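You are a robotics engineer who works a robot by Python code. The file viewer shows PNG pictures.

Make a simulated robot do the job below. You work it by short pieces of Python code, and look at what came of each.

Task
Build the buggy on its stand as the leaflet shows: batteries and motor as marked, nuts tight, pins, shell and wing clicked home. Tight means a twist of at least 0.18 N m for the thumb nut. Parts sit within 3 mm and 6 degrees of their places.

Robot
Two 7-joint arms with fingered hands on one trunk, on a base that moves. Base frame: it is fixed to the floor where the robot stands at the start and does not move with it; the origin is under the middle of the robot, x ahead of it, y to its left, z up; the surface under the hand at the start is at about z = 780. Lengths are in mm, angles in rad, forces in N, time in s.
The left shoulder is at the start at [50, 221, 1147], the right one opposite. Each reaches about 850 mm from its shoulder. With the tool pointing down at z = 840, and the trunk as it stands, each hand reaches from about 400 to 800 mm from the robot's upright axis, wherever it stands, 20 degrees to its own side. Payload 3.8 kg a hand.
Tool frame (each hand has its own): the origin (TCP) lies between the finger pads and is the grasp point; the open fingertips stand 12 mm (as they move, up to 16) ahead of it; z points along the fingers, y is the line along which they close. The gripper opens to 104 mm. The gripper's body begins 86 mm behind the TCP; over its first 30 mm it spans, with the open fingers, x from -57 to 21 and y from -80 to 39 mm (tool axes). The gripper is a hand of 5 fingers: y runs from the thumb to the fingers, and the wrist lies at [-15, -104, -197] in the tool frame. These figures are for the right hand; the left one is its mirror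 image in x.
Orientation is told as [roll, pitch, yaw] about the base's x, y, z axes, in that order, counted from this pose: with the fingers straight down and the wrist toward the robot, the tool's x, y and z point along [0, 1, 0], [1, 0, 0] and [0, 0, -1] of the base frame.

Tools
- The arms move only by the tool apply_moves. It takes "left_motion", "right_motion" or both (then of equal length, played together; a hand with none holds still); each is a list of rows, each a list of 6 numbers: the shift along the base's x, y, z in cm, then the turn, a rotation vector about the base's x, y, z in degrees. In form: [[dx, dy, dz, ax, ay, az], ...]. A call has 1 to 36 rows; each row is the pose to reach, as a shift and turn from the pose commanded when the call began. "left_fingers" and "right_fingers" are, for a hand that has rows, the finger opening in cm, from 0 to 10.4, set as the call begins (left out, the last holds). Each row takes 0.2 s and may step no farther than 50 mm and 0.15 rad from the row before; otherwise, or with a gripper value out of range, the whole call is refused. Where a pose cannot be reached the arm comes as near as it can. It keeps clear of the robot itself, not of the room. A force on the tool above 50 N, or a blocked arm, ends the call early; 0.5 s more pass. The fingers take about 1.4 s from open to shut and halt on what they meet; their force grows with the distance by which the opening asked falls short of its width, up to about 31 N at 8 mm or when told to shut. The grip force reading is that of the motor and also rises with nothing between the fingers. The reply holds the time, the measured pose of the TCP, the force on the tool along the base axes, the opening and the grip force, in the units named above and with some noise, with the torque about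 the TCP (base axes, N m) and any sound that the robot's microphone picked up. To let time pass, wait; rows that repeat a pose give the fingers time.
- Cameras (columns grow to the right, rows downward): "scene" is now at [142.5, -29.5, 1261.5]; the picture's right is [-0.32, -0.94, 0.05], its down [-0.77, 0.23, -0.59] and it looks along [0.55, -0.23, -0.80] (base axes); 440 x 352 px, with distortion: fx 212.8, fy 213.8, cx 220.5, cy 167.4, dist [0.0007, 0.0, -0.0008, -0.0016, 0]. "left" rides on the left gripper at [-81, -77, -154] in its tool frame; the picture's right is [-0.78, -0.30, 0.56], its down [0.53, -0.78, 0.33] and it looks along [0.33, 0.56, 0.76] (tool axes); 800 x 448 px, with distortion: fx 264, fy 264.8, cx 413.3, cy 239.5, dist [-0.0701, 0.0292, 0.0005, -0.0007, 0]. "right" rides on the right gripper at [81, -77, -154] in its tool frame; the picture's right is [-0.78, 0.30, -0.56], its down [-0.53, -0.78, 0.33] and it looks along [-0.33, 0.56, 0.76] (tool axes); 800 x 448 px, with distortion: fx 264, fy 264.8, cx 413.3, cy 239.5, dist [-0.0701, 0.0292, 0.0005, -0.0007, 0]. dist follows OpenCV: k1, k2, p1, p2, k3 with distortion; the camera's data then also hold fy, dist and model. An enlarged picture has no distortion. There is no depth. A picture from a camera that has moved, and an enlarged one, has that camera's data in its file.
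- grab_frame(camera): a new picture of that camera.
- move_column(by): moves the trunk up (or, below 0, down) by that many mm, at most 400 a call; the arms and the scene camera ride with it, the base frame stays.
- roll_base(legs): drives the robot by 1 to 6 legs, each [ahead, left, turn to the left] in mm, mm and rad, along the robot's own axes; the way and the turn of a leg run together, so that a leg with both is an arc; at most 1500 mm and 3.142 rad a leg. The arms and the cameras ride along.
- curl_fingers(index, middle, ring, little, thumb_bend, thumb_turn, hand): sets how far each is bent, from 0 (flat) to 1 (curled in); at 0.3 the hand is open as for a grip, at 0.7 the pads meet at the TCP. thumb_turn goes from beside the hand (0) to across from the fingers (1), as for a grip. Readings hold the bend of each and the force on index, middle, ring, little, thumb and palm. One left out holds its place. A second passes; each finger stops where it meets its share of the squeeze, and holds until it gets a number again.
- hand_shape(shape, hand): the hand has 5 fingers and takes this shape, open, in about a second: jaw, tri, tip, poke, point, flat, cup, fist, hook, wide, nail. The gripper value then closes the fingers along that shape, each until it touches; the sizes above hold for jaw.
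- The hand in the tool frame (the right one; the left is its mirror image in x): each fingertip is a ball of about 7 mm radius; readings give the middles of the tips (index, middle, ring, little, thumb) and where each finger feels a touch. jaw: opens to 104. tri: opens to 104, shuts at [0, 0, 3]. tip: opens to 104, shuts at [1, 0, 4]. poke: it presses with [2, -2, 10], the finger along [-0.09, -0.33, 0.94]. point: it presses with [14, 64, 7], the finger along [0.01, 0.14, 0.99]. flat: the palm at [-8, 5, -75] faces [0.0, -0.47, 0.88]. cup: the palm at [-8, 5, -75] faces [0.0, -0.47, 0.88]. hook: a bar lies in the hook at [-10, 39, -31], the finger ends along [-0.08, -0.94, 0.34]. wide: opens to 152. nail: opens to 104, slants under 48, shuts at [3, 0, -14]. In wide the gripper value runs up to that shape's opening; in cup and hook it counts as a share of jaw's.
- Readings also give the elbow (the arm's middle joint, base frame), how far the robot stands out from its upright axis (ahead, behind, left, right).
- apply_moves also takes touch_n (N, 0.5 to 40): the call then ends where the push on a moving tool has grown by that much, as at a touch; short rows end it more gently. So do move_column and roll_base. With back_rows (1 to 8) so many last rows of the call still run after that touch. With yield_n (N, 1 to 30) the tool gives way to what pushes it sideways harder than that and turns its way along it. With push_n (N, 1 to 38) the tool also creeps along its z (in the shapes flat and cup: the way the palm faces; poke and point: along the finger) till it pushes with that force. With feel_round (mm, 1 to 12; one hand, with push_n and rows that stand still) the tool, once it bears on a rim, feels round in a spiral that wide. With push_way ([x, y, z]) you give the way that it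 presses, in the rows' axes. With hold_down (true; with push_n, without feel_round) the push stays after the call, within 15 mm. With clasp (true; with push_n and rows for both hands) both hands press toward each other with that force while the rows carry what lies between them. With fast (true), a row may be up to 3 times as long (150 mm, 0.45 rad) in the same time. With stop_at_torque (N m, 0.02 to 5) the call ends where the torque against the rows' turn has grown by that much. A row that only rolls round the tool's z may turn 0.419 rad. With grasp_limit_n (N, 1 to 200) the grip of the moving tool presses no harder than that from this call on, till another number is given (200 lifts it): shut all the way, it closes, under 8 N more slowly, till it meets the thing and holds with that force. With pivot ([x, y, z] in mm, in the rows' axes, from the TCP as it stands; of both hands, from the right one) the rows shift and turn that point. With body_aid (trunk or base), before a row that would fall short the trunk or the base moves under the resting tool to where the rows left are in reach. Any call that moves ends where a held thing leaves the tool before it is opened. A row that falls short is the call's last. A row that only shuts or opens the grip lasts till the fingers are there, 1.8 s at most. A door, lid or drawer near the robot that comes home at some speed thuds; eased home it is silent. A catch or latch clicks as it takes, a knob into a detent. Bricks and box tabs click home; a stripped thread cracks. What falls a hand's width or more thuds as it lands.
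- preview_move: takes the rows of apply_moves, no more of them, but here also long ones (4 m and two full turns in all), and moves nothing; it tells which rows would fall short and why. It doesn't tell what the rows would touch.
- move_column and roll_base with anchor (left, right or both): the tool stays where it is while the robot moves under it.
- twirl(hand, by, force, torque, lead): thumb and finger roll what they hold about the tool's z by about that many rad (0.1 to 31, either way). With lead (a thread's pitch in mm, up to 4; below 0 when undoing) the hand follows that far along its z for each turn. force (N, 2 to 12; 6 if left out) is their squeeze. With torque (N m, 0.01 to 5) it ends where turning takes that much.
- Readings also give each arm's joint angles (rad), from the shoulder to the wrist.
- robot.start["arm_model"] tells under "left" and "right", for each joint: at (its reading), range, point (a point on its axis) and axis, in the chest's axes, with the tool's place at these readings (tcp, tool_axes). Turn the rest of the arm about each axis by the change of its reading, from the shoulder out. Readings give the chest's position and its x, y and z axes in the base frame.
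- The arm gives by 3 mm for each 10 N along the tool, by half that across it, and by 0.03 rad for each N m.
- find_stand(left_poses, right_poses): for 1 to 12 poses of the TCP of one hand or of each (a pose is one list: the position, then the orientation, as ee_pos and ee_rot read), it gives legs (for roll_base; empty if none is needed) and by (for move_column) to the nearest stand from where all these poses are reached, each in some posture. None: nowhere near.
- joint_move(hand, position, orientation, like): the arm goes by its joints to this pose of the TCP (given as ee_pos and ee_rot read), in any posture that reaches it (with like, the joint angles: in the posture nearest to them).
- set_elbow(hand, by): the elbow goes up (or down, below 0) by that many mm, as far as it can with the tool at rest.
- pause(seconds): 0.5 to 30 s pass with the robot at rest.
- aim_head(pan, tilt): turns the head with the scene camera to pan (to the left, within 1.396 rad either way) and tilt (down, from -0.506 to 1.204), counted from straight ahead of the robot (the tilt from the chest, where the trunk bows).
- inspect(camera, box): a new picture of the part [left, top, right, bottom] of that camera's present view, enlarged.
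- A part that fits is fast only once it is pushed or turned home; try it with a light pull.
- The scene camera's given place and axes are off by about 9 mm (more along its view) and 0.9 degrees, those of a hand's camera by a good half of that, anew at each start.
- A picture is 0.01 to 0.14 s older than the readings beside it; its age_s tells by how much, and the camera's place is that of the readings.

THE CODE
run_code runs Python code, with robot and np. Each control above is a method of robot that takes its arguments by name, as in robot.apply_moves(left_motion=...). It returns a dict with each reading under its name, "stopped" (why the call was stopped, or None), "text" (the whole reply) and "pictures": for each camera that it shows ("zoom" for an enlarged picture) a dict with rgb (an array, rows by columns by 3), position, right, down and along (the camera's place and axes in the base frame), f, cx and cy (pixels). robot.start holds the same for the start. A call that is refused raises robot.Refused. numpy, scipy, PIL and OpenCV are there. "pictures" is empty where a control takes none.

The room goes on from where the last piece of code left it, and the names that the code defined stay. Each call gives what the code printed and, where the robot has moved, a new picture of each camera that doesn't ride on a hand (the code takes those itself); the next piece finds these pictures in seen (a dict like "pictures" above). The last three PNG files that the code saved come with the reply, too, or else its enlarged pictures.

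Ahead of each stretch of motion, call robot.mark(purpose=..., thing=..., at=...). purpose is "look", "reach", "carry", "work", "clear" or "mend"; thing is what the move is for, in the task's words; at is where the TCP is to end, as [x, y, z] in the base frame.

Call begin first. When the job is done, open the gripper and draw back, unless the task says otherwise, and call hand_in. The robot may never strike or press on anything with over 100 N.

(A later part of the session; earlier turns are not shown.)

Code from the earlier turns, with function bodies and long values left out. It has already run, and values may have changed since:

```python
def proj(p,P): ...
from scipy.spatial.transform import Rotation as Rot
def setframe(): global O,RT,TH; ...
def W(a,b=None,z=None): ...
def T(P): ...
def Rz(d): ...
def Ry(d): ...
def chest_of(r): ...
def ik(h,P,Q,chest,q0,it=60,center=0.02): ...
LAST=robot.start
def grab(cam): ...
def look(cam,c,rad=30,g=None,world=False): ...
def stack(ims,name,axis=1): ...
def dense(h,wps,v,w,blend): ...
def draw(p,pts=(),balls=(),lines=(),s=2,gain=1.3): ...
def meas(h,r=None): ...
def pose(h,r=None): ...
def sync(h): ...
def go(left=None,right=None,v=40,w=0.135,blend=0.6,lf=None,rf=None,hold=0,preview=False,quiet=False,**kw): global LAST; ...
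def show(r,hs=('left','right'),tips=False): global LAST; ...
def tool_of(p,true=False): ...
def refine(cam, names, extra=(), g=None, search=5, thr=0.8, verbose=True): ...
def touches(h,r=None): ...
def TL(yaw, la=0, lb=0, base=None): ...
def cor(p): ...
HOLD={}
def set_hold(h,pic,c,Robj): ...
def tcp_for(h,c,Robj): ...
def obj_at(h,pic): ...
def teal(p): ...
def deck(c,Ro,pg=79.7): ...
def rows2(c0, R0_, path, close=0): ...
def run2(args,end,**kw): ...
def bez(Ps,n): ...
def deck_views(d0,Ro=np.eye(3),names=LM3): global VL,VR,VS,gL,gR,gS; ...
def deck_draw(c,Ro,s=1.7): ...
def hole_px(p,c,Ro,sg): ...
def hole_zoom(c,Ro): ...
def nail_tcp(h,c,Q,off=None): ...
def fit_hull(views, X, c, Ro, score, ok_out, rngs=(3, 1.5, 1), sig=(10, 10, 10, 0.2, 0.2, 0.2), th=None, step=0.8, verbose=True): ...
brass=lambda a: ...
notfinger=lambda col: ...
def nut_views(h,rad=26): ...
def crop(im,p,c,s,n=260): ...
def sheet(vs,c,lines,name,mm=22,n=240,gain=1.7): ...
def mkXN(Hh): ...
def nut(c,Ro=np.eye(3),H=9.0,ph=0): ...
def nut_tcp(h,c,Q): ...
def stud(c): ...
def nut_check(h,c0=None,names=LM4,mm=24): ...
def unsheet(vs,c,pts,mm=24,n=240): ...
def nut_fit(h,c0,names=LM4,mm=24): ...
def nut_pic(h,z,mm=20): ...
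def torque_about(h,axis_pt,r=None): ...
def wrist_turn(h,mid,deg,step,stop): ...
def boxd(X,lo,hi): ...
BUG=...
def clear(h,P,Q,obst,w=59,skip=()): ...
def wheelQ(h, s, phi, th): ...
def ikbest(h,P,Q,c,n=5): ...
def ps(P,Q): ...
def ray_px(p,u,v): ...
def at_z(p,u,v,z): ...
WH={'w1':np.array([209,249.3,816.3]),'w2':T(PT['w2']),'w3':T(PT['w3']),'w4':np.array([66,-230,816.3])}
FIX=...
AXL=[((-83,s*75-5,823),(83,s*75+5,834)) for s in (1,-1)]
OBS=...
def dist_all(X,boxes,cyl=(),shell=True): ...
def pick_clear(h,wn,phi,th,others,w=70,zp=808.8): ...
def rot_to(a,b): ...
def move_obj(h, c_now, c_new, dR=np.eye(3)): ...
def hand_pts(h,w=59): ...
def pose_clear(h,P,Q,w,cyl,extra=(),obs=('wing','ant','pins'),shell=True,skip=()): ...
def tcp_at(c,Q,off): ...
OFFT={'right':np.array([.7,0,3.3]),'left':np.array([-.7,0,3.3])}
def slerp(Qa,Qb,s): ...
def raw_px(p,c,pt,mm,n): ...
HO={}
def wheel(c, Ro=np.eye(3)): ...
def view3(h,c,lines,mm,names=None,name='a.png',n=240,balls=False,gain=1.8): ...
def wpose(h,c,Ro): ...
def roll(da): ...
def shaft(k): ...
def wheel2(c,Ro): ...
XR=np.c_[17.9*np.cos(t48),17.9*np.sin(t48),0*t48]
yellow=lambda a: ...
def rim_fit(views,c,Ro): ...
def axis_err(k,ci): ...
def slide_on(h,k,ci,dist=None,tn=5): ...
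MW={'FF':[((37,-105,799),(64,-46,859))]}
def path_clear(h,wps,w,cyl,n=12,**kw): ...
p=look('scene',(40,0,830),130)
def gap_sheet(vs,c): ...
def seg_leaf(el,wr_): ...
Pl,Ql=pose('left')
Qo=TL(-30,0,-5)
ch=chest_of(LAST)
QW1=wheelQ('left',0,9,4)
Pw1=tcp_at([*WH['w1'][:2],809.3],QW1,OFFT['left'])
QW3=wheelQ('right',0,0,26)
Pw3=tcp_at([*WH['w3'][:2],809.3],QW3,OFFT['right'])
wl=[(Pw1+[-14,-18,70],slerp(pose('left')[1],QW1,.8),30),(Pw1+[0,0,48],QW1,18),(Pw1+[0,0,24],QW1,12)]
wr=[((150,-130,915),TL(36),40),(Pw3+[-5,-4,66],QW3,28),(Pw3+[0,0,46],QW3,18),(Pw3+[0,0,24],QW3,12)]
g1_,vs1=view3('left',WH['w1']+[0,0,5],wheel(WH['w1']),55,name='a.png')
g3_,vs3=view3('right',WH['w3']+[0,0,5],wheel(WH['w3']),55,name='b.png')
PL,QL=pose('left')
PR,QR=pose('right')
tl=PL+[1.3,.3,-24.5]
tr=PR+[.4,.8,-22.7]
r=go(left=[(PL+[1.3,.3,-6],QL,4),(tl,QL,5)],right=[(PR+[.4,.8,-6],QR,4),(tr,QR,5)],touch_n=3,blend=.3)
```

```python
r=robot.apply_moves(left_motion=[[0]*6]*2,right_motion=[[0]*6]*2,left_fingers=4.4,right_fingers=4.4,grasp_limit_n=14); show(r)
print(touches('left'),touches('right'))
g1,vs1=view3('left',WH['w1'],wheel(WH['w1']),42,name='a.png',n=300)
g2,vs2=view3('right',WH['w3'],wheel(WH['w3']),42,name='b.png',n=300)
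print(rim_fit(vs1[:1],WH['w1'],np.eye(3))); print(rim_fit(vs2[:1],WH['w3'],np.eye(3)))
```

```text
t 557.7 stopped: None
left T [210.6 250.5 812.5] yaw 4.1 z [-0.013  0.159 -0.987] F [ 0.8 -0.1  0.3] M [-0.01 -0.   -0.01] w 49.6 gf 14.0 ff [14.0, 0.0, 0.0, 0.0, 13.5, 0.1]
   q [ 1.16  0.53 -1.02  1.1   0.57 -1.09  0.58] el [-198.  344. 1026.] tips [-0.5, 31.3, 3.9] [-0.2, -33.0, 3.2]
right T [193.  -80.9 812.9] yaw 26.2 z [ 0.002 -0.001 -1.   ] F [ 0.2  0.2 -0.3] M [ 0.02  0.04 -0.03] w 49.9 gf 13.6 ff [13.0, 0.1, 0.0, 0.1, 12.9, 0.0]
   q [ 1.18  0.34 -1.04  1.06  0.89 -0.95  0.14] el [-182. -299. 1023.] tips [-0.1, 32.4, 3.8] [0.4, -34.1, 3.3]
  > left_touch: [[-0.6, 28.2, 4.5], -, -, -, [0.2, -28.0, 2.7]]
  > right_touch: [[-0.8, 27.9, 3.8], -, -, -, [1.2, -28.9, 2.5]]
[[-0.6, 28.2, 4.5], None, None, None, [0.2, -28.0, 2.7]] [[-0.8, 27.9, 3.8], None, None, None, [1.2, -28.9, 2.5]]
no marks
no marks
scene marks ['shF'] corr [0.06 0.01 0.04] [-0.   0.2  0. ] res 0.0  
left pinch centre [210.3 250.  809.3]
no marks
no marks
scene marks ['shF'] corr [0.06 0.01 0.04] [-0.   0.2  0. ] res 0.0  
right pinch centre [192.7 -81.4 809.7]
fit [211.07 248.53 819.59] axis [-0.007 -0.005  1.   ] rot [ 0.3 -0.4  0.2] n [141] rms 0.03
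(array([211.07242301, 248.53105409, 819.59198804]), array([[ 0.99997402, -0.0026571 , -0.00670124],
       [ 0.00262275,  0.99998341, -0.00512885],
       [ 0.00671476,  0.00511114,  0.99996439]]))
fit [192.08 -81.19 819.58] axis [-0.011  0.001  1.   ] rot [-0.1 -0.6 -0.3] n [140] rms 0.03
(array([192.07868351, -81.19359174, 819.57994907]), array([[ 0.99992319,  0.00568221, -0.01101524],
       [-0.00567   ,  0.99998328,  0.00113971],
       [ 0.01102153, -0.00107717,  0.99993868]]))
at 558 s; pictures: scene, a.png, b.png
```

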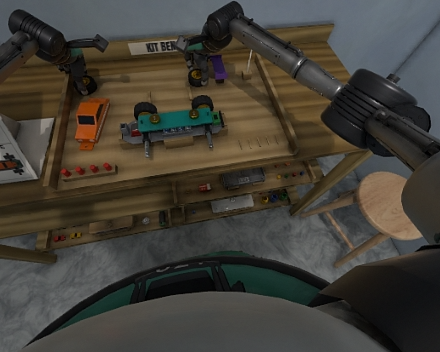

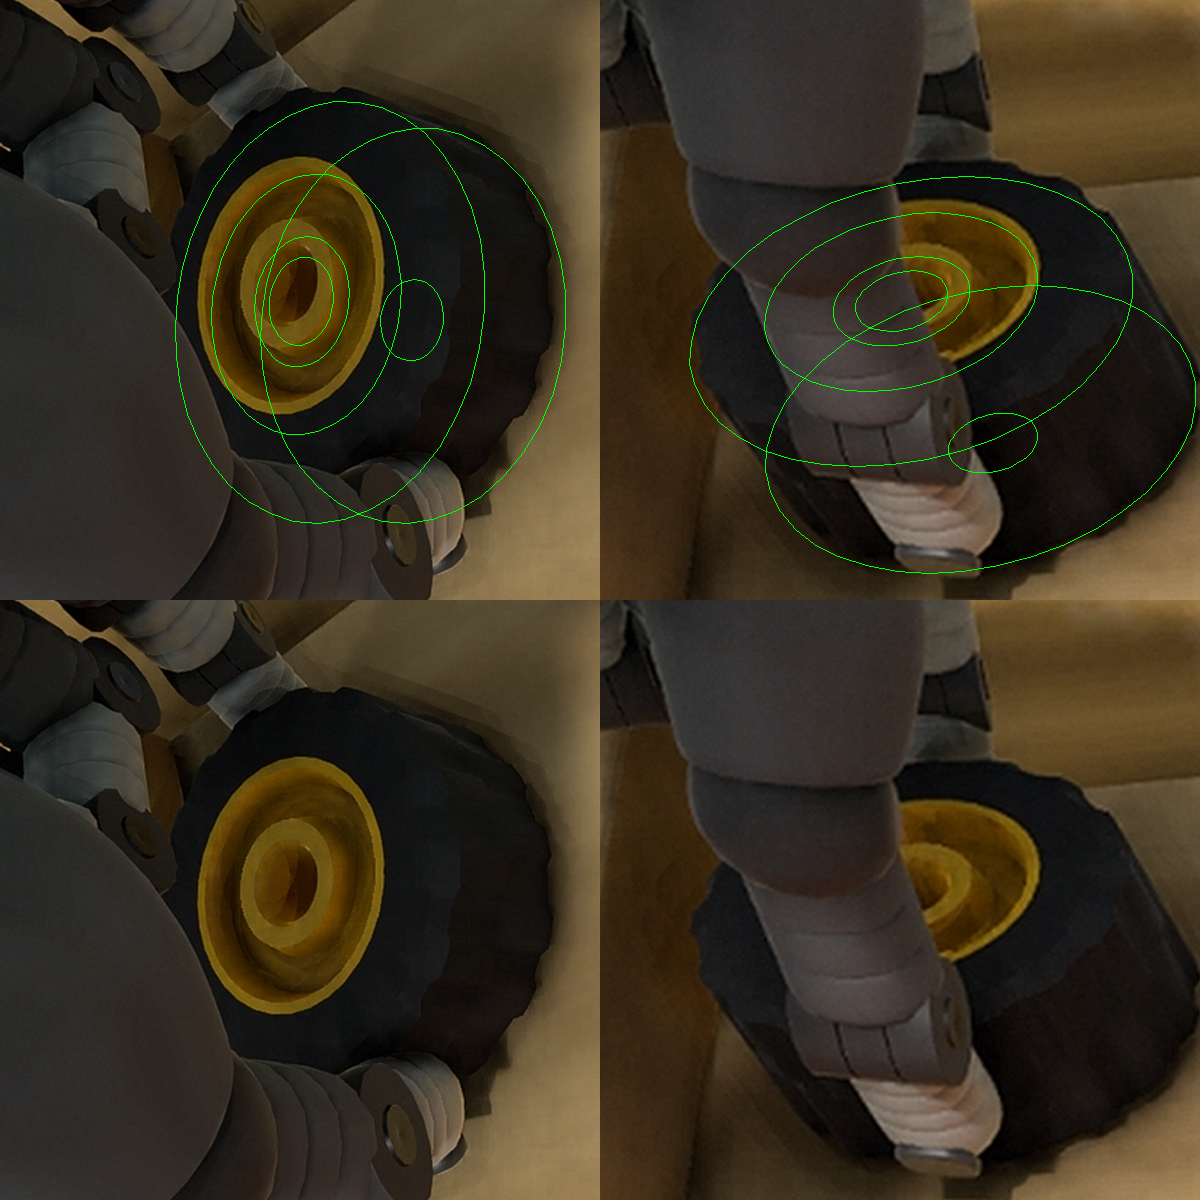

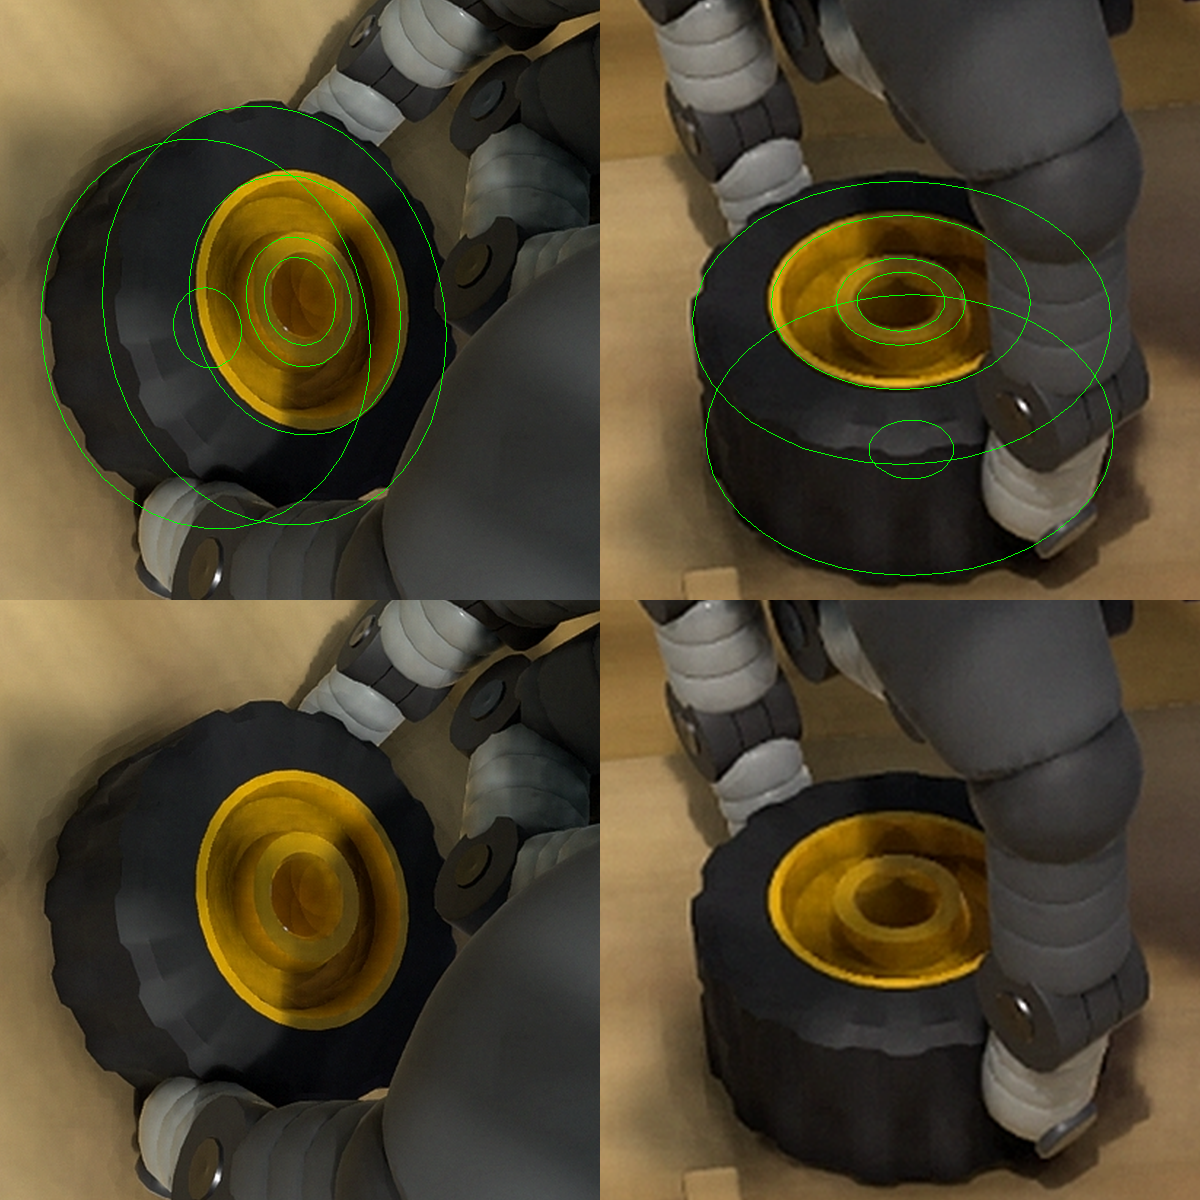

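```python
print(XR[:2],len(XR))
c1,Ro1=rim_fit(vs1,WH['w1'],np.eye(3)); c3,Ro3=rim_fit(vs2,WH['w3'],np.eye(3))
print(meas('left')[0],T(tool_of(g1,True)[0]),meas('right')[0],T(tool_of(g2,True)[0]))
```

```text
[[17.9         0.          0.        ]
 [17.74686302  2.33641884  0.        ]] 48
fit [213.67 252.02 814.66] axis [-0.046  0.013  0.999] rot [-0.7 -2.7 -3.9] n [99, 24] rms 0.17
fit [195.14 -82.39 814.9 ] axis [-0.018  0.002  1.   ] rot [ -0.   -1.1 -10.9] n [150, 65] rms 0.16
[210.57415089 250.47135829 812.5       ] [211.14820108 249.82902011 812.81397923] [193.01250064 -80.86983813 812.9       ] [193.56128288 -81.11452798 813.24936762]
at 558 s; pictures: none, as the robot has not moved
```

```python
def onz(v,c,z):
    o=T(cor(v)['position']); return o+(c-o)*(z-o[2])/(c[2]-o[2])
c1,Ro1=rim_fit(vs1[:1],WH['w1'],np.eye(3)); c3,Ro3=rim_fit(vs2[:1],WH['w3'],np.eye(3))
c1=onz(vs1[0],c1,816.3); c3=onz(vs2[0],c3,816.3); print(c1,c3)
set_hold('left',g1,c1,Rz(4)); set_hold('right',g2,c3,Rz(26))
ch=chest_of(LAST)
def simq(h,wps,c=None,v=40,w=.135,blend=.6,q0=None,every=10):
    P,qq,n=dense(h,wps,v,w,blend); q=np.array(LAST[h+'_joint angles'] if q0 is None else q0,float); out=[]
    for i in list(range(0,len(P),every))+[len(P)-1]:
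        q,e,m,el=ik(h,W(P[i]),Rot.from_quat(qq[i]).as_matrix(),c or ch,q,it=25); out.append((P[i],q.copy(),e,m,T(el)))
    return out
def wheel_clear(h,wps,v=40,w=.135,blend=.6,extra=()):
    P,qq,n=dense(h,wps,v,w,blend); t2=np.linspace(0,2*np.pi,24,endpoint=False); X=np.vstack([np.c_[29.3*np.cos(t2),29.3*np.sin(t2),z+0*t2] for z in (-1,-24)]+[[[0,0,-25]]]); out=[]
    for i in range(0,len(P),5):
        Q=Rot.from_quat(qq[i]).as_matrix(); c=T(W(P[i])+Q@HOLD[h][0]); Ro=RT.T@Q@HOLD[h][1]
        dw=dist_all(c+X@Ro.T,FIX[1:]+BUG+sum(MW.values(),[])+AXL+sum(OBS.values(),[])+list(extra)).min(); dh=pose_clear(h,P[i],Q,59,[],sum(MW.values(),[])+AXL+list(extra))
        out.append((P[i].round().tolist(),round(dw,1),dh))
    return out
RoL=Ry(-90)@Rz(-93); RoR=Ry(-90)@Rz(84)
print(tcp_for('left',(-112,76,828.7),RoL)[0],tcp_for('right',(-113,-75,828.7),RoR)[0])
PL,QL=pose('left'); PR,QR=pose('right')
QLe=tcp_for('left',(-112,76,828.7),RoL)[1]; QRe=tcp_for('right',(-113,-75,828.7),RoR)[1]
print(np.degrees(Rot.from_matrix(QLe@QL.T).magnitude()),np.degrees(Rot.from_matrix(QRe@QR.T).magnitude()))
wl=[(PL+[0,0,30],QL,20),((190,235,900),slerp(QL,QLe,.15)),((60,175,915),slerp(QL,QLe,.65)),((-70,120,895),QLe),((-112,85,860),QLe,25),((-107,76,829),QLe,12)]
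for o in simq('left',wl): print(o[0].round(),o[1].round(2),round(o[2],1),round(o[3],2),o[4].round())
print(wheel_clear('left',wl))
go(left=wl,preview=True)
```

```text
462. 1033.]
[ 59. 175. 914.] [ 0.82  1.09 -1.27  2.2  -0.62 -0.92  0.58] 0.0 0.31 [-324.  465. 1033.]
[ 49. 170. 913.] [ 0.78  1.11 -1.27  2.22 -0.71 -0.9   0.58] 0.0 0.29 [-331.  468. 1033.]
[ 38. 165. 911.] [ 0.75  1.13 -1.28  2.24 -0.8  -0.88  0.58] 0.0 0.28 [-338.  471. 1033.]
[ 26. 161. 910.] [ 0.71  1.14 -1.28  2.25 -0.89 -0.86  0.59] 0.0 0.26 [-345.  473. 1033.]
[ 14. 156. 908.] [ 0.67  1.16 -1.29  2.26 -0.99 -0.85  0.6 ] 0.0 0.25 [-351.  475. 1033.]
[  3. 151. 906.] [ 0.64  1.17 -1.3   2.27 -1.08 -0.83  0.61] 0.0 0.24 [-357.  478. 1034.]
[ -9. 146. 904.] [ 0.61  1.19 -1.3   2.27 -1.18 -0.81  0.61] 0.0 0.24 [-363.  479. 1034.]
[-20. 141. 903.] [ 0.57  1.2  -1.31  2.28 -1.27 -0.8   0.62] 0.0 0.24 [-368.  481. 1036.]
[-32. 136. 901.] [ 0.55  1.22 -1.31  2.28 -1.36 -0.79  0.63] 0.0 0.23 [-373.  483. 1037.]
[-43. 131. 899.] [ 0.52  1.23 -1.32  2.28 -1.45 -0.77  0.64] 0.0 0.23 [-378.  485. 1038.]
[-55. 126. 897.] [ 0.5   1.24 -1.33  2.28 -1.54 -0.77  0.65] 0.0 0.23 [-381.  486. 1039.]
[-65. 121. 894.] [ 0.47  1.24 -1.33  2.28 -1.6  -0.76  0.64] 0.0 0.24 [-384.  486. 1038.]
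[-75. 115. 889.] [ 0.45  1.23 -1.34  2.27 -1.65 -0.76  0.63] 0.0 0.24 [-387.  485. 1035.]
[-84. 108. 883.] [ 0.42  1.21 -1.35  2.27 -1.67 -0.77  0.61] 0.0 0.25 [-388.  482. 1029.]
[-92. 102. 877.] [ 0.4   1.18 -1.35  2.26 -1.69 -0.78  0.59] 0.0 0.26 [-390.  479. 1021.]
[-99.  95. 870.] [ 0.37  1.16 -1.36  2.25 -1.71 -0.79  0.57] 0.0 0.27 [-392.  475. 1013.]
[-106.   90.  864.] [ 0.35  1.13 -1.36  2.23 -1.72 -0.8   0.56] 0.0 0.28 [-393.  471. 1006.]
[-109.   86.  857.] [ 0.34  1.11 -1.37  2.21 -1.73 -0.81  0.55] 0.0 0.3 [-394.  468. 1000.]
[-110.   83.  851.] [ 0.33  1.09 -1.37  2.19 -1.75 -0.81  0.55] 0.0 0.32 [-395.  465.  995.]
[-110.   81.  846.] [ 0.33  1.07 -1.37  2.17 -1.76 -0.81  0.56] 0.0 0.34 [-394.  462.  991.]
[-109.   79.  840.] [ 0.33  1.06 -1.37  2.15 -1.77 -0.81  0.57] 0.0 0.36 [-394.  459.  987.]
[-108.   78.  835.] [ 0.33  1.04 -1.37  2.13 -1.78 -0.82  0.58] 0.0 0.38 [-393.  457.  984.]
[-107.   77.  832.] [ 0.33  1.03 -1.38  2.12 -1.78 -0.82  0.58] 0.0 0.4 [-392.  455.  981.]
[-107.   76.  830.] [ 0.33  1.03 -1.38  2.11 -1.79 -0.82  0.58] 0.0 0.4 [-392.  454.  980.]
[-107.   76.  829.] [ 0.33  1.03 -1.38  2.11 -1.79 -0.82  0.59] 0.0 0.41 [-392.  454.  980.]
[-107.   76.  829.] [ 0.33  1.03 -1.38  2.11 -1.79 -0.82  0.59] 0.0 0.41 [-392.  454.  980.]
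[([210.0, 250.0, 812.0], np.float64(0.0), (7.9, 1)), ([210.0, 250.0, 813.0], np.float64(0.0), (8.1, 1)), ([210.0, 250.0, 813.0], np.float64(0.0), (8.7, 1)), ([210.0, 250.0, 814.0], np.float64(0.0), (9.8, 1)), ([210.0, 250.0, 816.0], np.float64(0.0), (11.6, 1)), ([210.0, 250.0, 819.0], np.float64(0.0), (14.1, 1)), ([210.0, 250.0, 822.0], np.float64(0.0), (17.6, 1)), ([210.0, 250.0, 826.0], np.float64(0.0), (19.2, 0)), ([210.0, 249.0, 831.0], np.float64(0.0), (19.5, 0)), ([209.0, 249.0, 836.0], np.float64(0.0), (19.9, 0)), ([209.0, 249.0, 841.0], np.float64(0.0), (20.7, 0)), ([208.0, 248.0, 846.0], np.float64(0.0), (22.7, 0)), ([206.0, 247.0, 852.0], np.float64(0.0), (26.2, 0)), ([204.0, 246.0, 858.0], np.float64(3.3), (29.1, 5)), ([203.0, 244.0, 864.0], np.float64(9.5), (32.4, 5)), ([201.0, 243.0, 870.0], np.float64(16.0), (35.8, 6)), ([198.0, 241.0, 876.0], np.float64(22.2), (39.4, 6)), ([196.0, 240.0, 881.0], np.float64(28.3), (43.1, 6)), ([194.0, 238.0, 886.0], np.float64(33.9), (45.4, 5)), ([191.0, 236.0, 891.0], np.float64(38.8), (46.6, 6)), ([188.0, 235.0, 895.0], np.float64(42.9), (47.5, 6)), ([185.0, 233.0, 897.0], np.float64(46.2), (47.7, 6)), ([181.0, 231.0, 899.0], np.float64(48.8), (47.4, 6)), ([178.0, 229.0, 901.0], np.float64(47.8), (46.7, 6)), ([174.0, 228.0, 902.0], np.float64(46.0), (45.8, 6)), ([170.0, 226.0, 902.0], np.float64(44.1), (44.9, 6)), ([166.0, 224.0, 903.0], np.float64(42.5), (44.1, 6)), ([162.0, 222.0, 903.0], np.float64(41.0), (43.7, 6)), ([158.0, 220.0, 904.0], np.float64(39.4), (43.5, 6)), ([154.0, 218.0, 904.0], np.float64(38.1), (43.6, 6)), ([150.0, 216.0, 905.0], np.float64(37.1), (43.8, 6)), ([146.0, 214.0, 905.0], np.float64(36.3), (44.1, 6)), ([142.0, 213.0, 906.0], np.float64(35.4), (44.5, 6)), ([137.0, 211.0, 906.0], np.float64(34.8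), (44.8, 6)), ([133.0, 209.0, 907.0], np.float64(34.6), (45.3, 6)), ([129.0, 207.0, 907.0], np.float64(34.5), (45.7, 6)), ([125.0, 205.0, 907.0], np.float64(34.4), (46.2, 6)), ([121.0, 203.0, 908.0], np.float64(34.6), (46.7, 6)), ([117.0, 201.0, 908.0], np.float64(34.9), (47.2, 5)), ([113.0, 200.0, 909.0], np.float64(35.2), (47.7, 5)), ([109.0, 198.0, 909.0], np.float64(35.5), (48.2, 5)), ([105.0, 196.0, 910.0], np.float64(35.9), (48.7, 5)), ([101.0, 194.0, 910.0], np.float64(36.2), (49.2, 5)), ([97.0, 192.0, 911.0], np.float64(36.7), (49.8, 5)), ([93.0, 190.0, 911.0], np.float64(37.1), (48.5, 21)), ([89.0, 188.0, 912.0], np.float64(37.6), (47.9, 21)), ([85.0, 186.0, 912.0], np.float64(38.1), (46.5, 21)), ([81.0, 185.0, 913.0], np.float64(38.7), (43.3, 21)), ([77.0, 183.0, 913.0], np.float64(39.4), (40.5, 21)), ([72.0, 181.0, 913.0], np.float64(40.1), (38.2, 21)), ([68.0, 179.0, 914.0], np.float64(40.9), (36.5, 21)), ([64.0, 177.0, 914.0], np.float64(41.7), (35.3, 21)), ([59.0, 175.0, 914.0], np.float64(42.5), (34.8, 21)), ([54.0, 173.0, 913.0], np.float64(43.2), (35.0, 21)), ([49.0, 170.0, 913.0], np.float64(43.9), (33.9, 21)), ([43.0, 168.0, 912.0], np.float64(44.4), (30.7, 21)), ([38.0, 165.0, 911.0], np.float64(45.1), (28.0, 21)), ([32.0, 163.0, 911.0], np.float64(43.3), (26.0, 21)), ([26.0, 161.0, 910.0], np.float64(40.1), (24.6, 21)), ([20.0, 158.0, 909.0], np.float64(37.5), (23.9, 21)), ([14.0, 156.0, 908.0], np.float64(35.6), (23.8, 21)), ([9.0, 153.0, 907.0], np.float64(33.1), (24.3, 21)), ([3.0, 151.0, 906.0], np.float64(29.6), (25.3, 21)), ([-3.0, 148.0, 905.0], np.float64(27.1), (26.7, 21)), ([-9.0, 146.0, 904.0], np.float64(25.6), (28.4, 21)), ([-14.0, 143.0, 904.0], np.float64(24.3), (30.4, 21)), ([-20.0, 141.0, 903.0], np.float64(23.0), (32.5, 21)), ([-26.0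, 139.0, 902.0], np.float64(21.8), (34.8, 21)), ([-32.0, 136.0, 901.0], np.float64(21.3), (37.2, 21)), ([-38.0, 134.0, 900.0], np.float64(22.4), (39.6, 21)), ([-43.0, 131.0, 899.0], np.float64(24.6), (42.0, 21)), ([-49.0, 129.0, 898.0], np.float64(27.7), (43.6, 0)), ([-55.0, 126.0, 897.0], np.float64(31.2), (44.6, 0)), ([-60.0, 124.0, 896.0], np.float64(31.5), (46.2, 0)), ([-65.0, 121.0, 894.0], np.float64(32.2), (47.0, 3)), ([-70.0, 118.0, 892.0], np.float64(33.3), (45.4, 2)), ([-75.0, 115.0, 889.0], np.float64(35.0), (42.6, 2)), ([-79.0, 112.0, 886.0], np.float64(32.1), (40.2, 2)), ([-84.0, 108.0, 883.0], np.float64(27.8), (38.4, 2)), ([-88.0, 105.0, 880.0], np.float64(23.4), (36.8, 0)), ([-92.0, 102.0, 877.0], np.float64(19.1), (34.0, 0)), ([-96.0, 99.0, 873.0], np.float64(14.9), (31.9, 0)), ([-99.0, 95.0, 870.0], np.float64(11.2), (30.6, 0)), ([-103.0, 92.0, 867.0], np.float64(7.0), (30.0, 0)), ([-106.0, 90.0, 864.0], np.float64(3.5), (29.9, 0)), ([-108.0, 87.0, 860.0], np.float64(4.2), (30.0, 0)), ([-109.0, 86.0, 857.0], np.float64(5.6), (30.0, 0)), ([-110.0, 84.0, 854.0], np.float64(6.4), (29.7, 0)), ([-110.0, 83.0, 851.0], np.float64(6.6), (29.2, 0)), ([-110.0, 82.0, 849.0], np.float64(6.7), (28.7, 0)), ([-110.0, 81.0, 846.0], np.float64(7.8), (28.3, 0)), ([-109.0, 80.0, 843.0], np.float64(9.2), (28.0, 0)), ([-109.0, 79.0, 840.0], np.float64(8.5), (27.9, 0)), ([-108.0, 78.0, 838.0], np.float64(6.1), (28.1, 0)), ([-108.0, 78.0, 835.0], np.float64(4.2), (26.7, 3)), ([-108.0, 77.0, 833.0], np.float64(3.2), (24.6, 3)), ([-107.0, 77.0, 832.0], np.float64(2.9), (23.0, 3)), ([-107.0, 76.0, 830.0], np.float64(2.7), (21.9, 3)), ([-107.0, 76.0, 830.0], np.float64(2.6), (21.1, 3)), ([-107.0, 76.0, 829.0], np.float64(2.5), (20.7, 3)), ([-107.0, 76.0, 829.0], np.float64(2.5),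 (20.6, 3))]
26 rows; every row is in reach
left fingertips at the last pose, as now bent (base frame): [[300.0, -50.0, 828.0], [254.0, 2.0, 829.0], [246.0, 8.0, 844.0], [238.0, 10.0, 854.0], [320.0, 12.0, 831.0]]
at 558 s; pictures: scene
```

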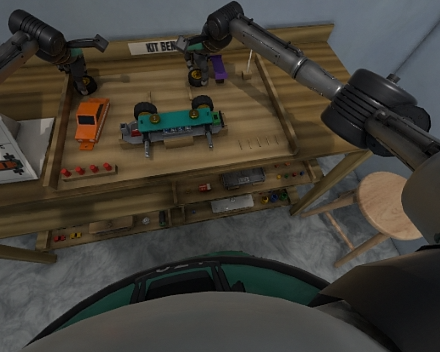

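```python
Pl_h=tcp_for('left',(-116,76.2,828.9),RoL)[0]; Pr_h=tcp_for('right',(-117,-74.6,828.9),RoR)[0]; print(Pl_h,Pr_h)
wl=[(PL+[-.5,-2,8],QL,8),(PL+[-2,-6,40],QL,25),((185,228,900),slerp(QL,QLe,.15)),((55,165,917),slerp(QL,QLe,.65)),((-75,115,897),QLe),((-118,88,868),QLe,25),(Pl_h+[-3,0,10],QLe,15),(Pl_h,QLe,7)]
wr=[(PR+[0,0,8],QR,8),(PR+[-2,1,40],QR,25),((170,-82,900),slerp(QR,QRe,.15)),((50,-105,917),slerp(QR,QRe,.65)),((-65,-120,897),QRe),((-108,-118,875),QRe,20),((-116,-112,858),QRe,6)]
for h,wp in (('left',wl),('right',wr)):
    o=simq(h,wp); print(h,'max err',max(x[2] for x in o),'min margin',min(x[3] for x in o),o[-1][1].round(2),o[-1][4].round())
    wc=wheel_clear(h,wp); print([(a,float(b),c) for a,b,c in wc[::7]])
go(left=wl,right=wr,preview=True)
```

```text
[-112.51397923   78.03572077  827.72003662] [-113.94936762  -74.70348154  827.60639293]
left max err 8.28571078204303e-13 min margin 0.21672217809353977 [ 0.32  1.03 -1.39  2.11 -1.8  -0.83  0.59] [-394.  455.  981.]
[([210.0, 250.0, 812.0], 0.0, (7.8, 1)), ([210.0, 248.0, 819.0], 0.0, (14.7, 1)), ([206.0, 243.0, 853.0], 4.4, (29.1, 6)), ([190.0, 232.0, 888.0], 37.2, (42.8, 6)), ([166.0, 219.0, 902.0], 42.7, (43.8, 6)), ([138.0, 205.0, 906.0], 35.5, (45.1, 6)), ([109.0, 191.0, 910.0], 36.2, (48.7, 5)), ([81.0, 178.0, 914.0], 41.0, (46.0, 21)), ([50.0, 164.0, 916.0], 48.3, (41.3, 21)), ([11.0, 148.0, 910.0], 33.8, (28.7, 21)), ([-29.0, 133.0, 904.0], 23.7, (39.5, 21)), ([-69.0, 117.0, 897.0], 34.5, (51.0, 2)), ([-103.0, 98.0, 878.0], 19.1, (38.4, 0)), ([-117.0, 84.0, 855.0], 13.1, (34.5, 0)), ([-114.0, 78.0, 835.0], 10.0, (27.6, 3)), ([-113.0, 78.0, 828.0], 8.0, (20.7, 3))]
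right max err 7.497890045067541e-13 min margin 0.18264350663394247 [ 0.24  1.21 -1.26  2.28 -1.74 -0.77  0.81] [-415. -486. 1024.]
[([194.0, -82.0, 814.0], 12.1, (9.6, 1)), ([193.0, -82.0, 821.0], 11.9, (14.4, 7)), ([189.0, -81.0, 856.0], 15.1, (21.7, 5)), ([170.0, -82.0, 893.0], 27.7, (34.7, 6)), ([141.0, -88.0, 904.0], 35.7, (44.9, 6)), ([110.0, -94.0, 909.0], 38.5, (40.3, 5)), ([79.0, -100.0, 913.0], 22.2, (41.1, 5)), ([45.0, -105.0, 915.0], 21.6, (48.5, 5)), ([3.0, -111.0, 909.0], 27.5, (46.9, 0)), ([-39.0, -117.0, 901.0], 28.2, (43.7, 0)), ([-77.0, -119.0, 890.0], 38.9, (52.2, 0)), ([-105.0, -118.0, 876.0], 28.0, (40.8, 0)), ([-112.0, -115.0, 866.0], 20.6, (35.8, 0)), ([-116.0, -112.0, 859.0], 16.8, (32.7, 0))]
27 rows; every row is in reach
left fingertips at the last pose, as now bent (base frame): [[296.0, -47.0, 827.0], [249.0, 6.0, 828.0], [241.0, 12.0, 843.0], [234.0, 14.0, 853.0], [315.0, 15.0, 830.0]]
right fingertips at the last pose, as now bent (base frame): [[252.0, -164.0, 861.0], [184.0, -180.0, 867.0], [175.0, -181.0, 882.0], [170.0, -181.0, 893.0], [230.0, -226.0, 854.0]]
at 558 s; pictures: scene
```

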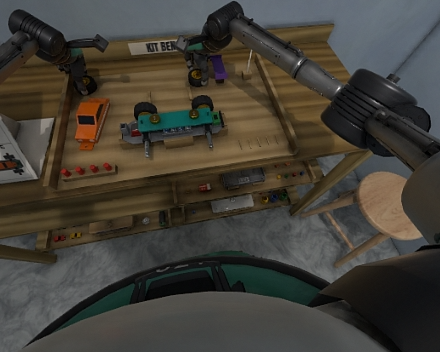

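```python
gs=refine('scene',['shF'])
ims=[]
for k in ('RN','FN'):
    v=look('scene',HO[k]+[10,0,-3],28,gs)
    ims.append(np.concatenate([sheet([v],HO[k]+[0,0,0],shaft(k),None,20,250,2.2),sheet([v],HO[k],[],None,20,250,2.2)],1))
stack(ims,'a.png',0); print(T(cor(gs)['position']))
```

```text
scene marks ['shF'] corr [0.06 0.01 0.04] [-0.   0.2  0. ] res 0.0  
[-365.81111582  -26.23474235 1259.98206786]
at 558 s; pictures: a.png
```

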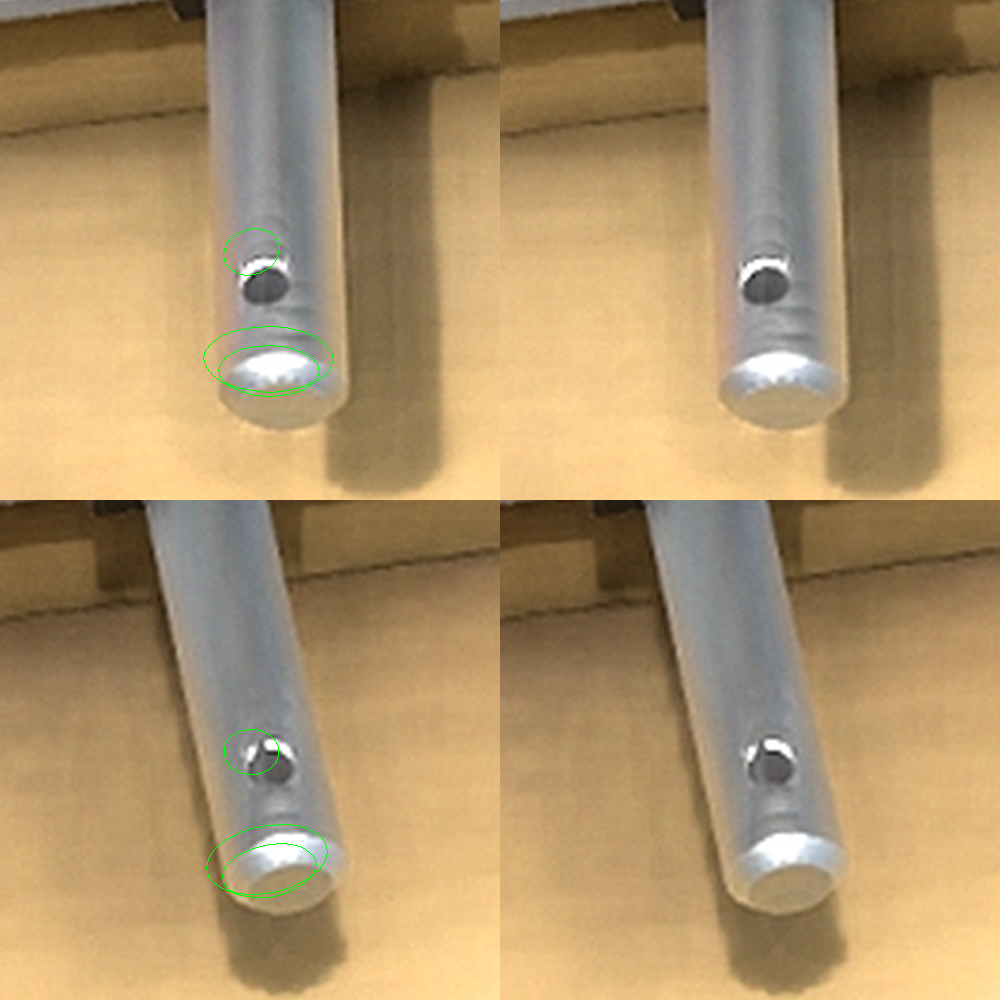

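```python
def unz(v,c,pt,z,mm=20,n=250):
    q=cor(v); k=q['f']/((W(c)-q['position'])@q['along']); s=n/mm/k; u0,v0=(proj(q,W(c))[0]*s).astype(int)
    u=(pt[0]%(2*n)+u0-n+.5)/s-.5; vv=(pt[1]%(2*n)+v0-n+.5)/s-.5
    d=np.array(q['right'])*(u-q['cx'])/q['f']+np.array(q['down'])*(vv-q['cy'])/q['f']+np.array(q['along']); o=np.array(q['position'])
    return T(o+d*(z-o[2])/d[2])
HOold={k:v.copy() for k,v in HO.items()}
for k,pt in (('RN',(264,280)),('FN',(270,261))):
    v=look('scene',HO[k]+[10,0,-3],28,gs); n_=unz(v,HO[k],pt,833.6); print(k,n_.round(2),(n_-HO[k]).round(2))
    d=n_-HO[k]; HO[k]=n_; HO[k[0]+'F']=HO[k[0]+'F']+[d[0],d[1],0]
ims=[]
for k in ('RN','FN'):
    v=look('scene',HO[k]+[10,0,-3],28,gs); ims.append(sheet([v],HO[k],shaft(k),None,20,200,2.2))
stack(ims,'a.png',1)
Pl_h=tcp_for('left',HO['RN']+[-39.5,0,-4.9],RoL)[0]; Pr_h=tcp_for('right',HO['FN']+[-39.5,0,-4.9],RoR)[0]; print(Pl_h,Pr_h)
wl=[(PL+[-.5,-2,8],QL,8),(PL+[-2,-6,40],QL,25),((185,228,900),slerp(QL,QLe,.15)),((55,165,917),slerp(QL,QLe,.65)),((-75,115,897),QLe),((-118,88,868),QLe,25),(Pl_h+[-4,0,10],QLe,15),(Pl_h,QLe,7)]
robot.mark(purpose='carry',thing='the two near wheels',at=[float(x) for x in W(Pl_h)])
r=go(left=wl,right=wr); print(touches('left'),touches('right'))
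def wl_(h,k):
    def f(g):
        c,Ro=obj_at(h,g); print('wheel',c.round(1),Ro[:,2].round(3)); return wheel2(c,Ro)+shaft(k)
    return f
LM4=['shF']
g,vs=view3('left',HO['RN']+[-22,0,-5],wl_('left','RN'),45,name='b.png',n=280)
```

```text
RN [-76.37  75.33 833.6 ] [-2.76 -0.85 -0.12]
FN [-76.25 -75.88 833.6 ] [-1.06 -1.32 -0.1 ]
[-112.37949231   77.1627532   827.52003662] [-112.69693396  -75.98497915  827.40639293]
t 563.4 stopped: None
left T [-113.6   79.   827. ] yaw -89.8 z [ 0.987 -0.006  0.162] F [0.3 0.4 0.5] M [-0.01  0.01 -0.01] w 49.6 gf 13.6 ff [13.6, 0.0, 0.0, 0.1, 13.5, 0.0]
   q [ 0.64  1.03 -1.74  2.1  -1.68 -0.98  0.56] el [-349.  454.  998.] tips [-0.5, 31.3, 3.9] [-1.0, -32.9, 3.2]
right T [-117.6 -110.3  857.7] yaw 90.1 z [ 1.     0.002 -0.005] F [-0.1 -0.4 -0.8] M [ 0.03 -0.01  0.03] w 49.1 gf 14.1 ff [12.9, 0.0, 0.0, 0.1, 12.9, 0.0]
   q [ 0.31  1.21 -1.34  2.28 -1.72 -0.79  0.79] el [-409. -490. 1027.] tips [-0.1, 32.4, 3.8] [-0.6, -34.7, 2.6]
  > left_touch: [[-0.8, 27.7, 3.9], -, -, -, [-0.3, -27.8, 2.7]]
  > right_touch: [[-0.9, 27.6, 3.8], -, -, -, [-0.8, -29.2, 2.8]]
[[-0.8, 27.7, 3.9], None, None, None, [-0.3, -27.8, 2.7]] [[-0.9, 27.6, 3.8], None, None, None, [-0.8, -29.2, 2.8]]
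no marks
no marks
scene marks ['shF'] corr [0.04 0.02 0.02] [-0.   0.1 -0. ] res 0.0  
left pinch centre [-108.2   78.9  827.7]
wheel [-115.4   76.2  829. ] [-1.    -0.002 -0.005]
at 563 s; pictures: scene, a.png, b.png
```

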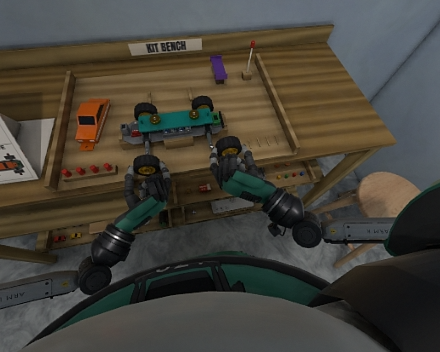

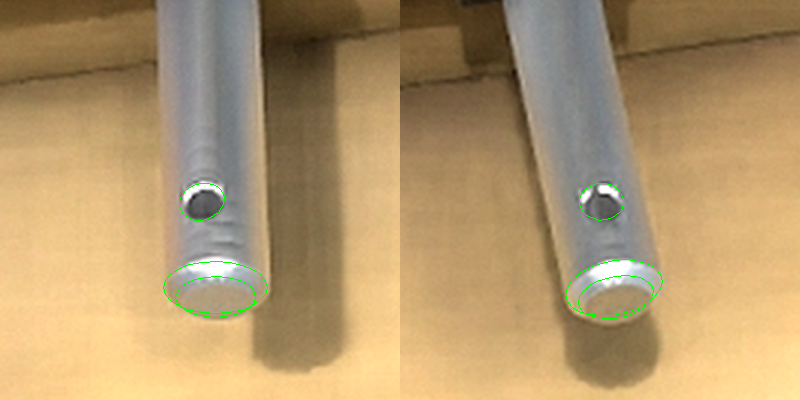

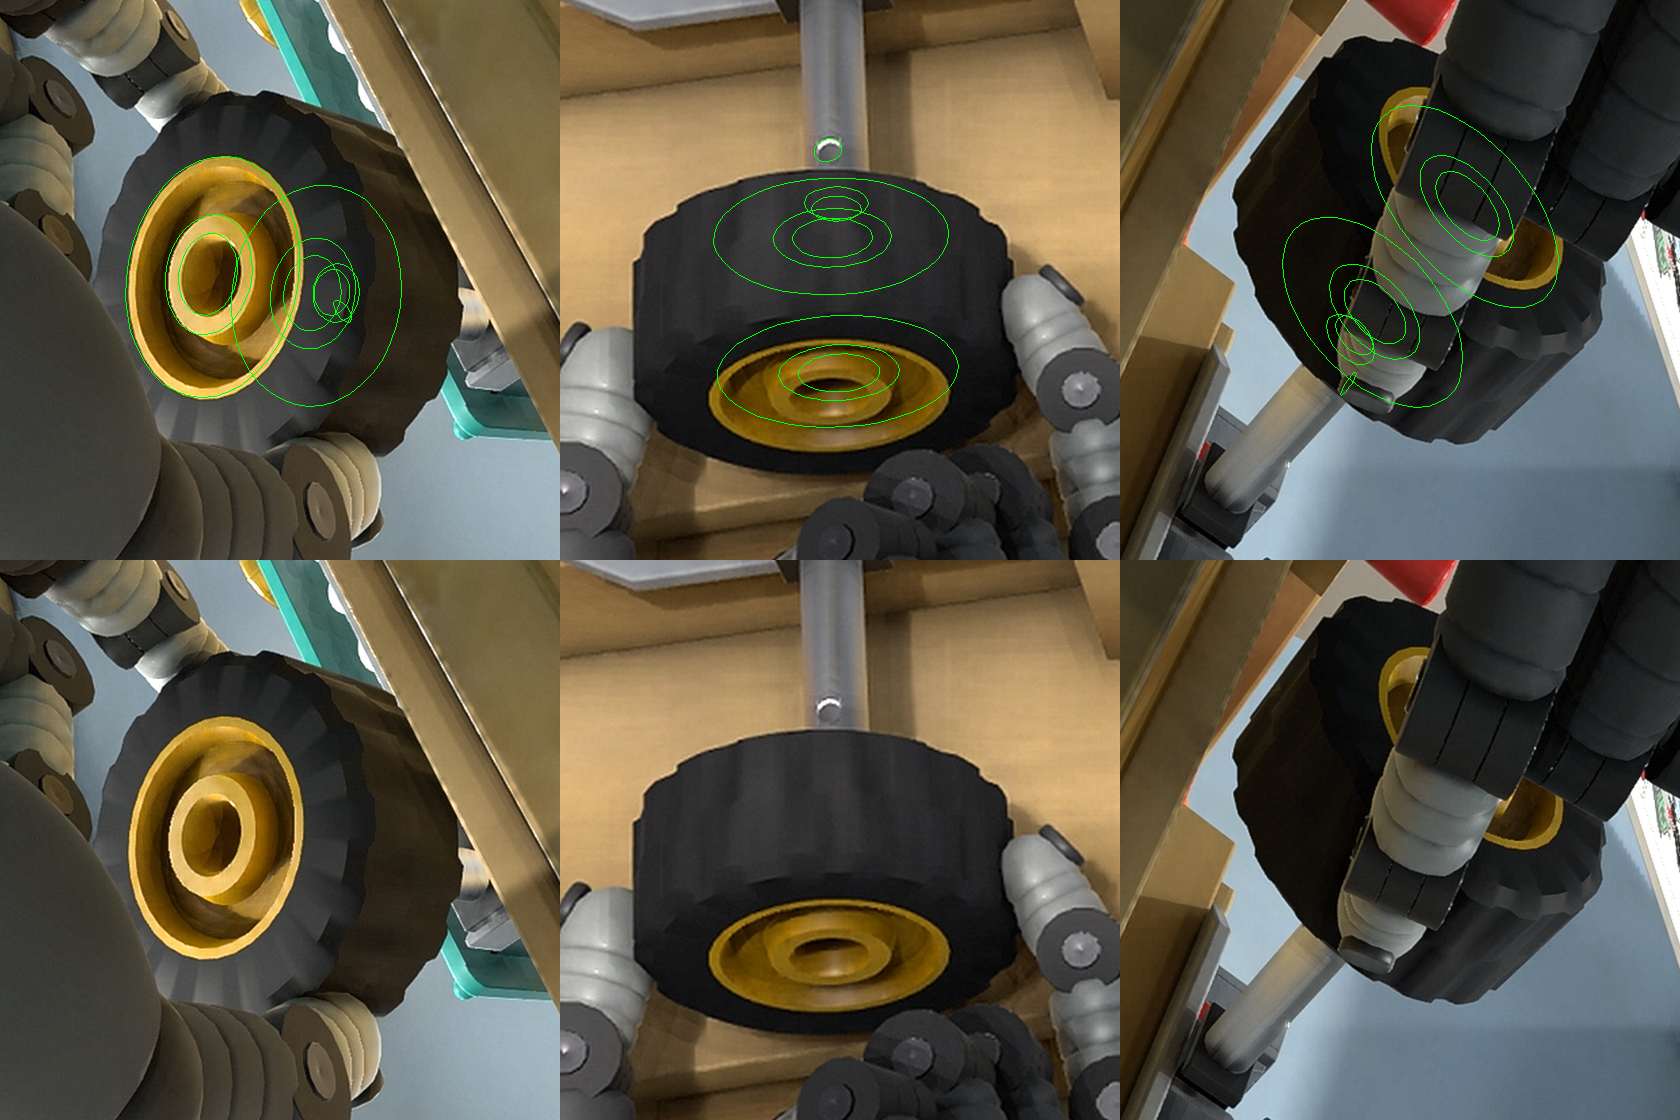

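```python
def shaft_edges(k,v,r_=5.0,d0=-36,d1=7):
    c=HO[k]; o=HO[k[0]+('N' if k[1]=='F' else 'F')]; u_=(c-o)/np.linalg.norm(c-o); ax=c-[0,0,4.9]; cam=T(cor(v)['position']); n_=np.cross(u_,ax-cam); n_/=np.linalg.norm(n_)
    return [W(np.array([ax+d0*u_+s*r_*n_,ax+d1*u_+s*r_*n_])) for s in (1,-1)]+[W(np.array([ax+d0*u_,ax+55*u_]))]
gR=grab('right'); gL=grab('left'); gs=refine('scene',['shF'])
cc=HO['RN']+[-5,0,-5]
vR=look('right',cc,60,gR); vS=look('scene',cc,60,gs); vL=look('left',cc+[0,0,0],60,gL)
c0,Ro0=obj_at('left',gL)
cS,RoS=rim_fit([vS],c0+[-3,1,-2],Ro0); cR,RoR_=rim_fit([vR],c0+[-3,1,-2],Ro0); cJ,RoJ=rim_fit([vS,vR],c0+[-3,1,-2],Ro0)
stack([sheet([vR],cc,shaft_edges('RN',vR)+wheel2(cJ,RoJ)[:3],None,58,400,2.2),sheet([vS],cc,shaft_edges('RN',vS)+wheel2(cJ,RoJ)[:3],None,58,400,2.0)],'a.png',1)
sheet([vL],cc,shaft_edges('RN',vL),'b.png',58,400,1.8);
```

```text
scene marks ['shF'] corr [0.03 0.02 0.02] [-0.   0.1 -0. ] res 0.0  
fit [-122.84   76.43  834.97] axis [-1.     0.001  0.027] rot [ 70.4 -66.7 -72.3] n [124] rms 0.04
fit [-119.66   73.92  827.23] axis [-1.    -0.003  0.006] rot [ 72.7 -66.5 -73. ] n [53] rms 0.02
fit [-118.5    78.22  827.5 ] axis [-1.    -0.     0.025] rot [ 76.7 -62.3 -78.6] n [115, 17] rms 0.14
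at 563 s; pictures: a.png, b.png
```

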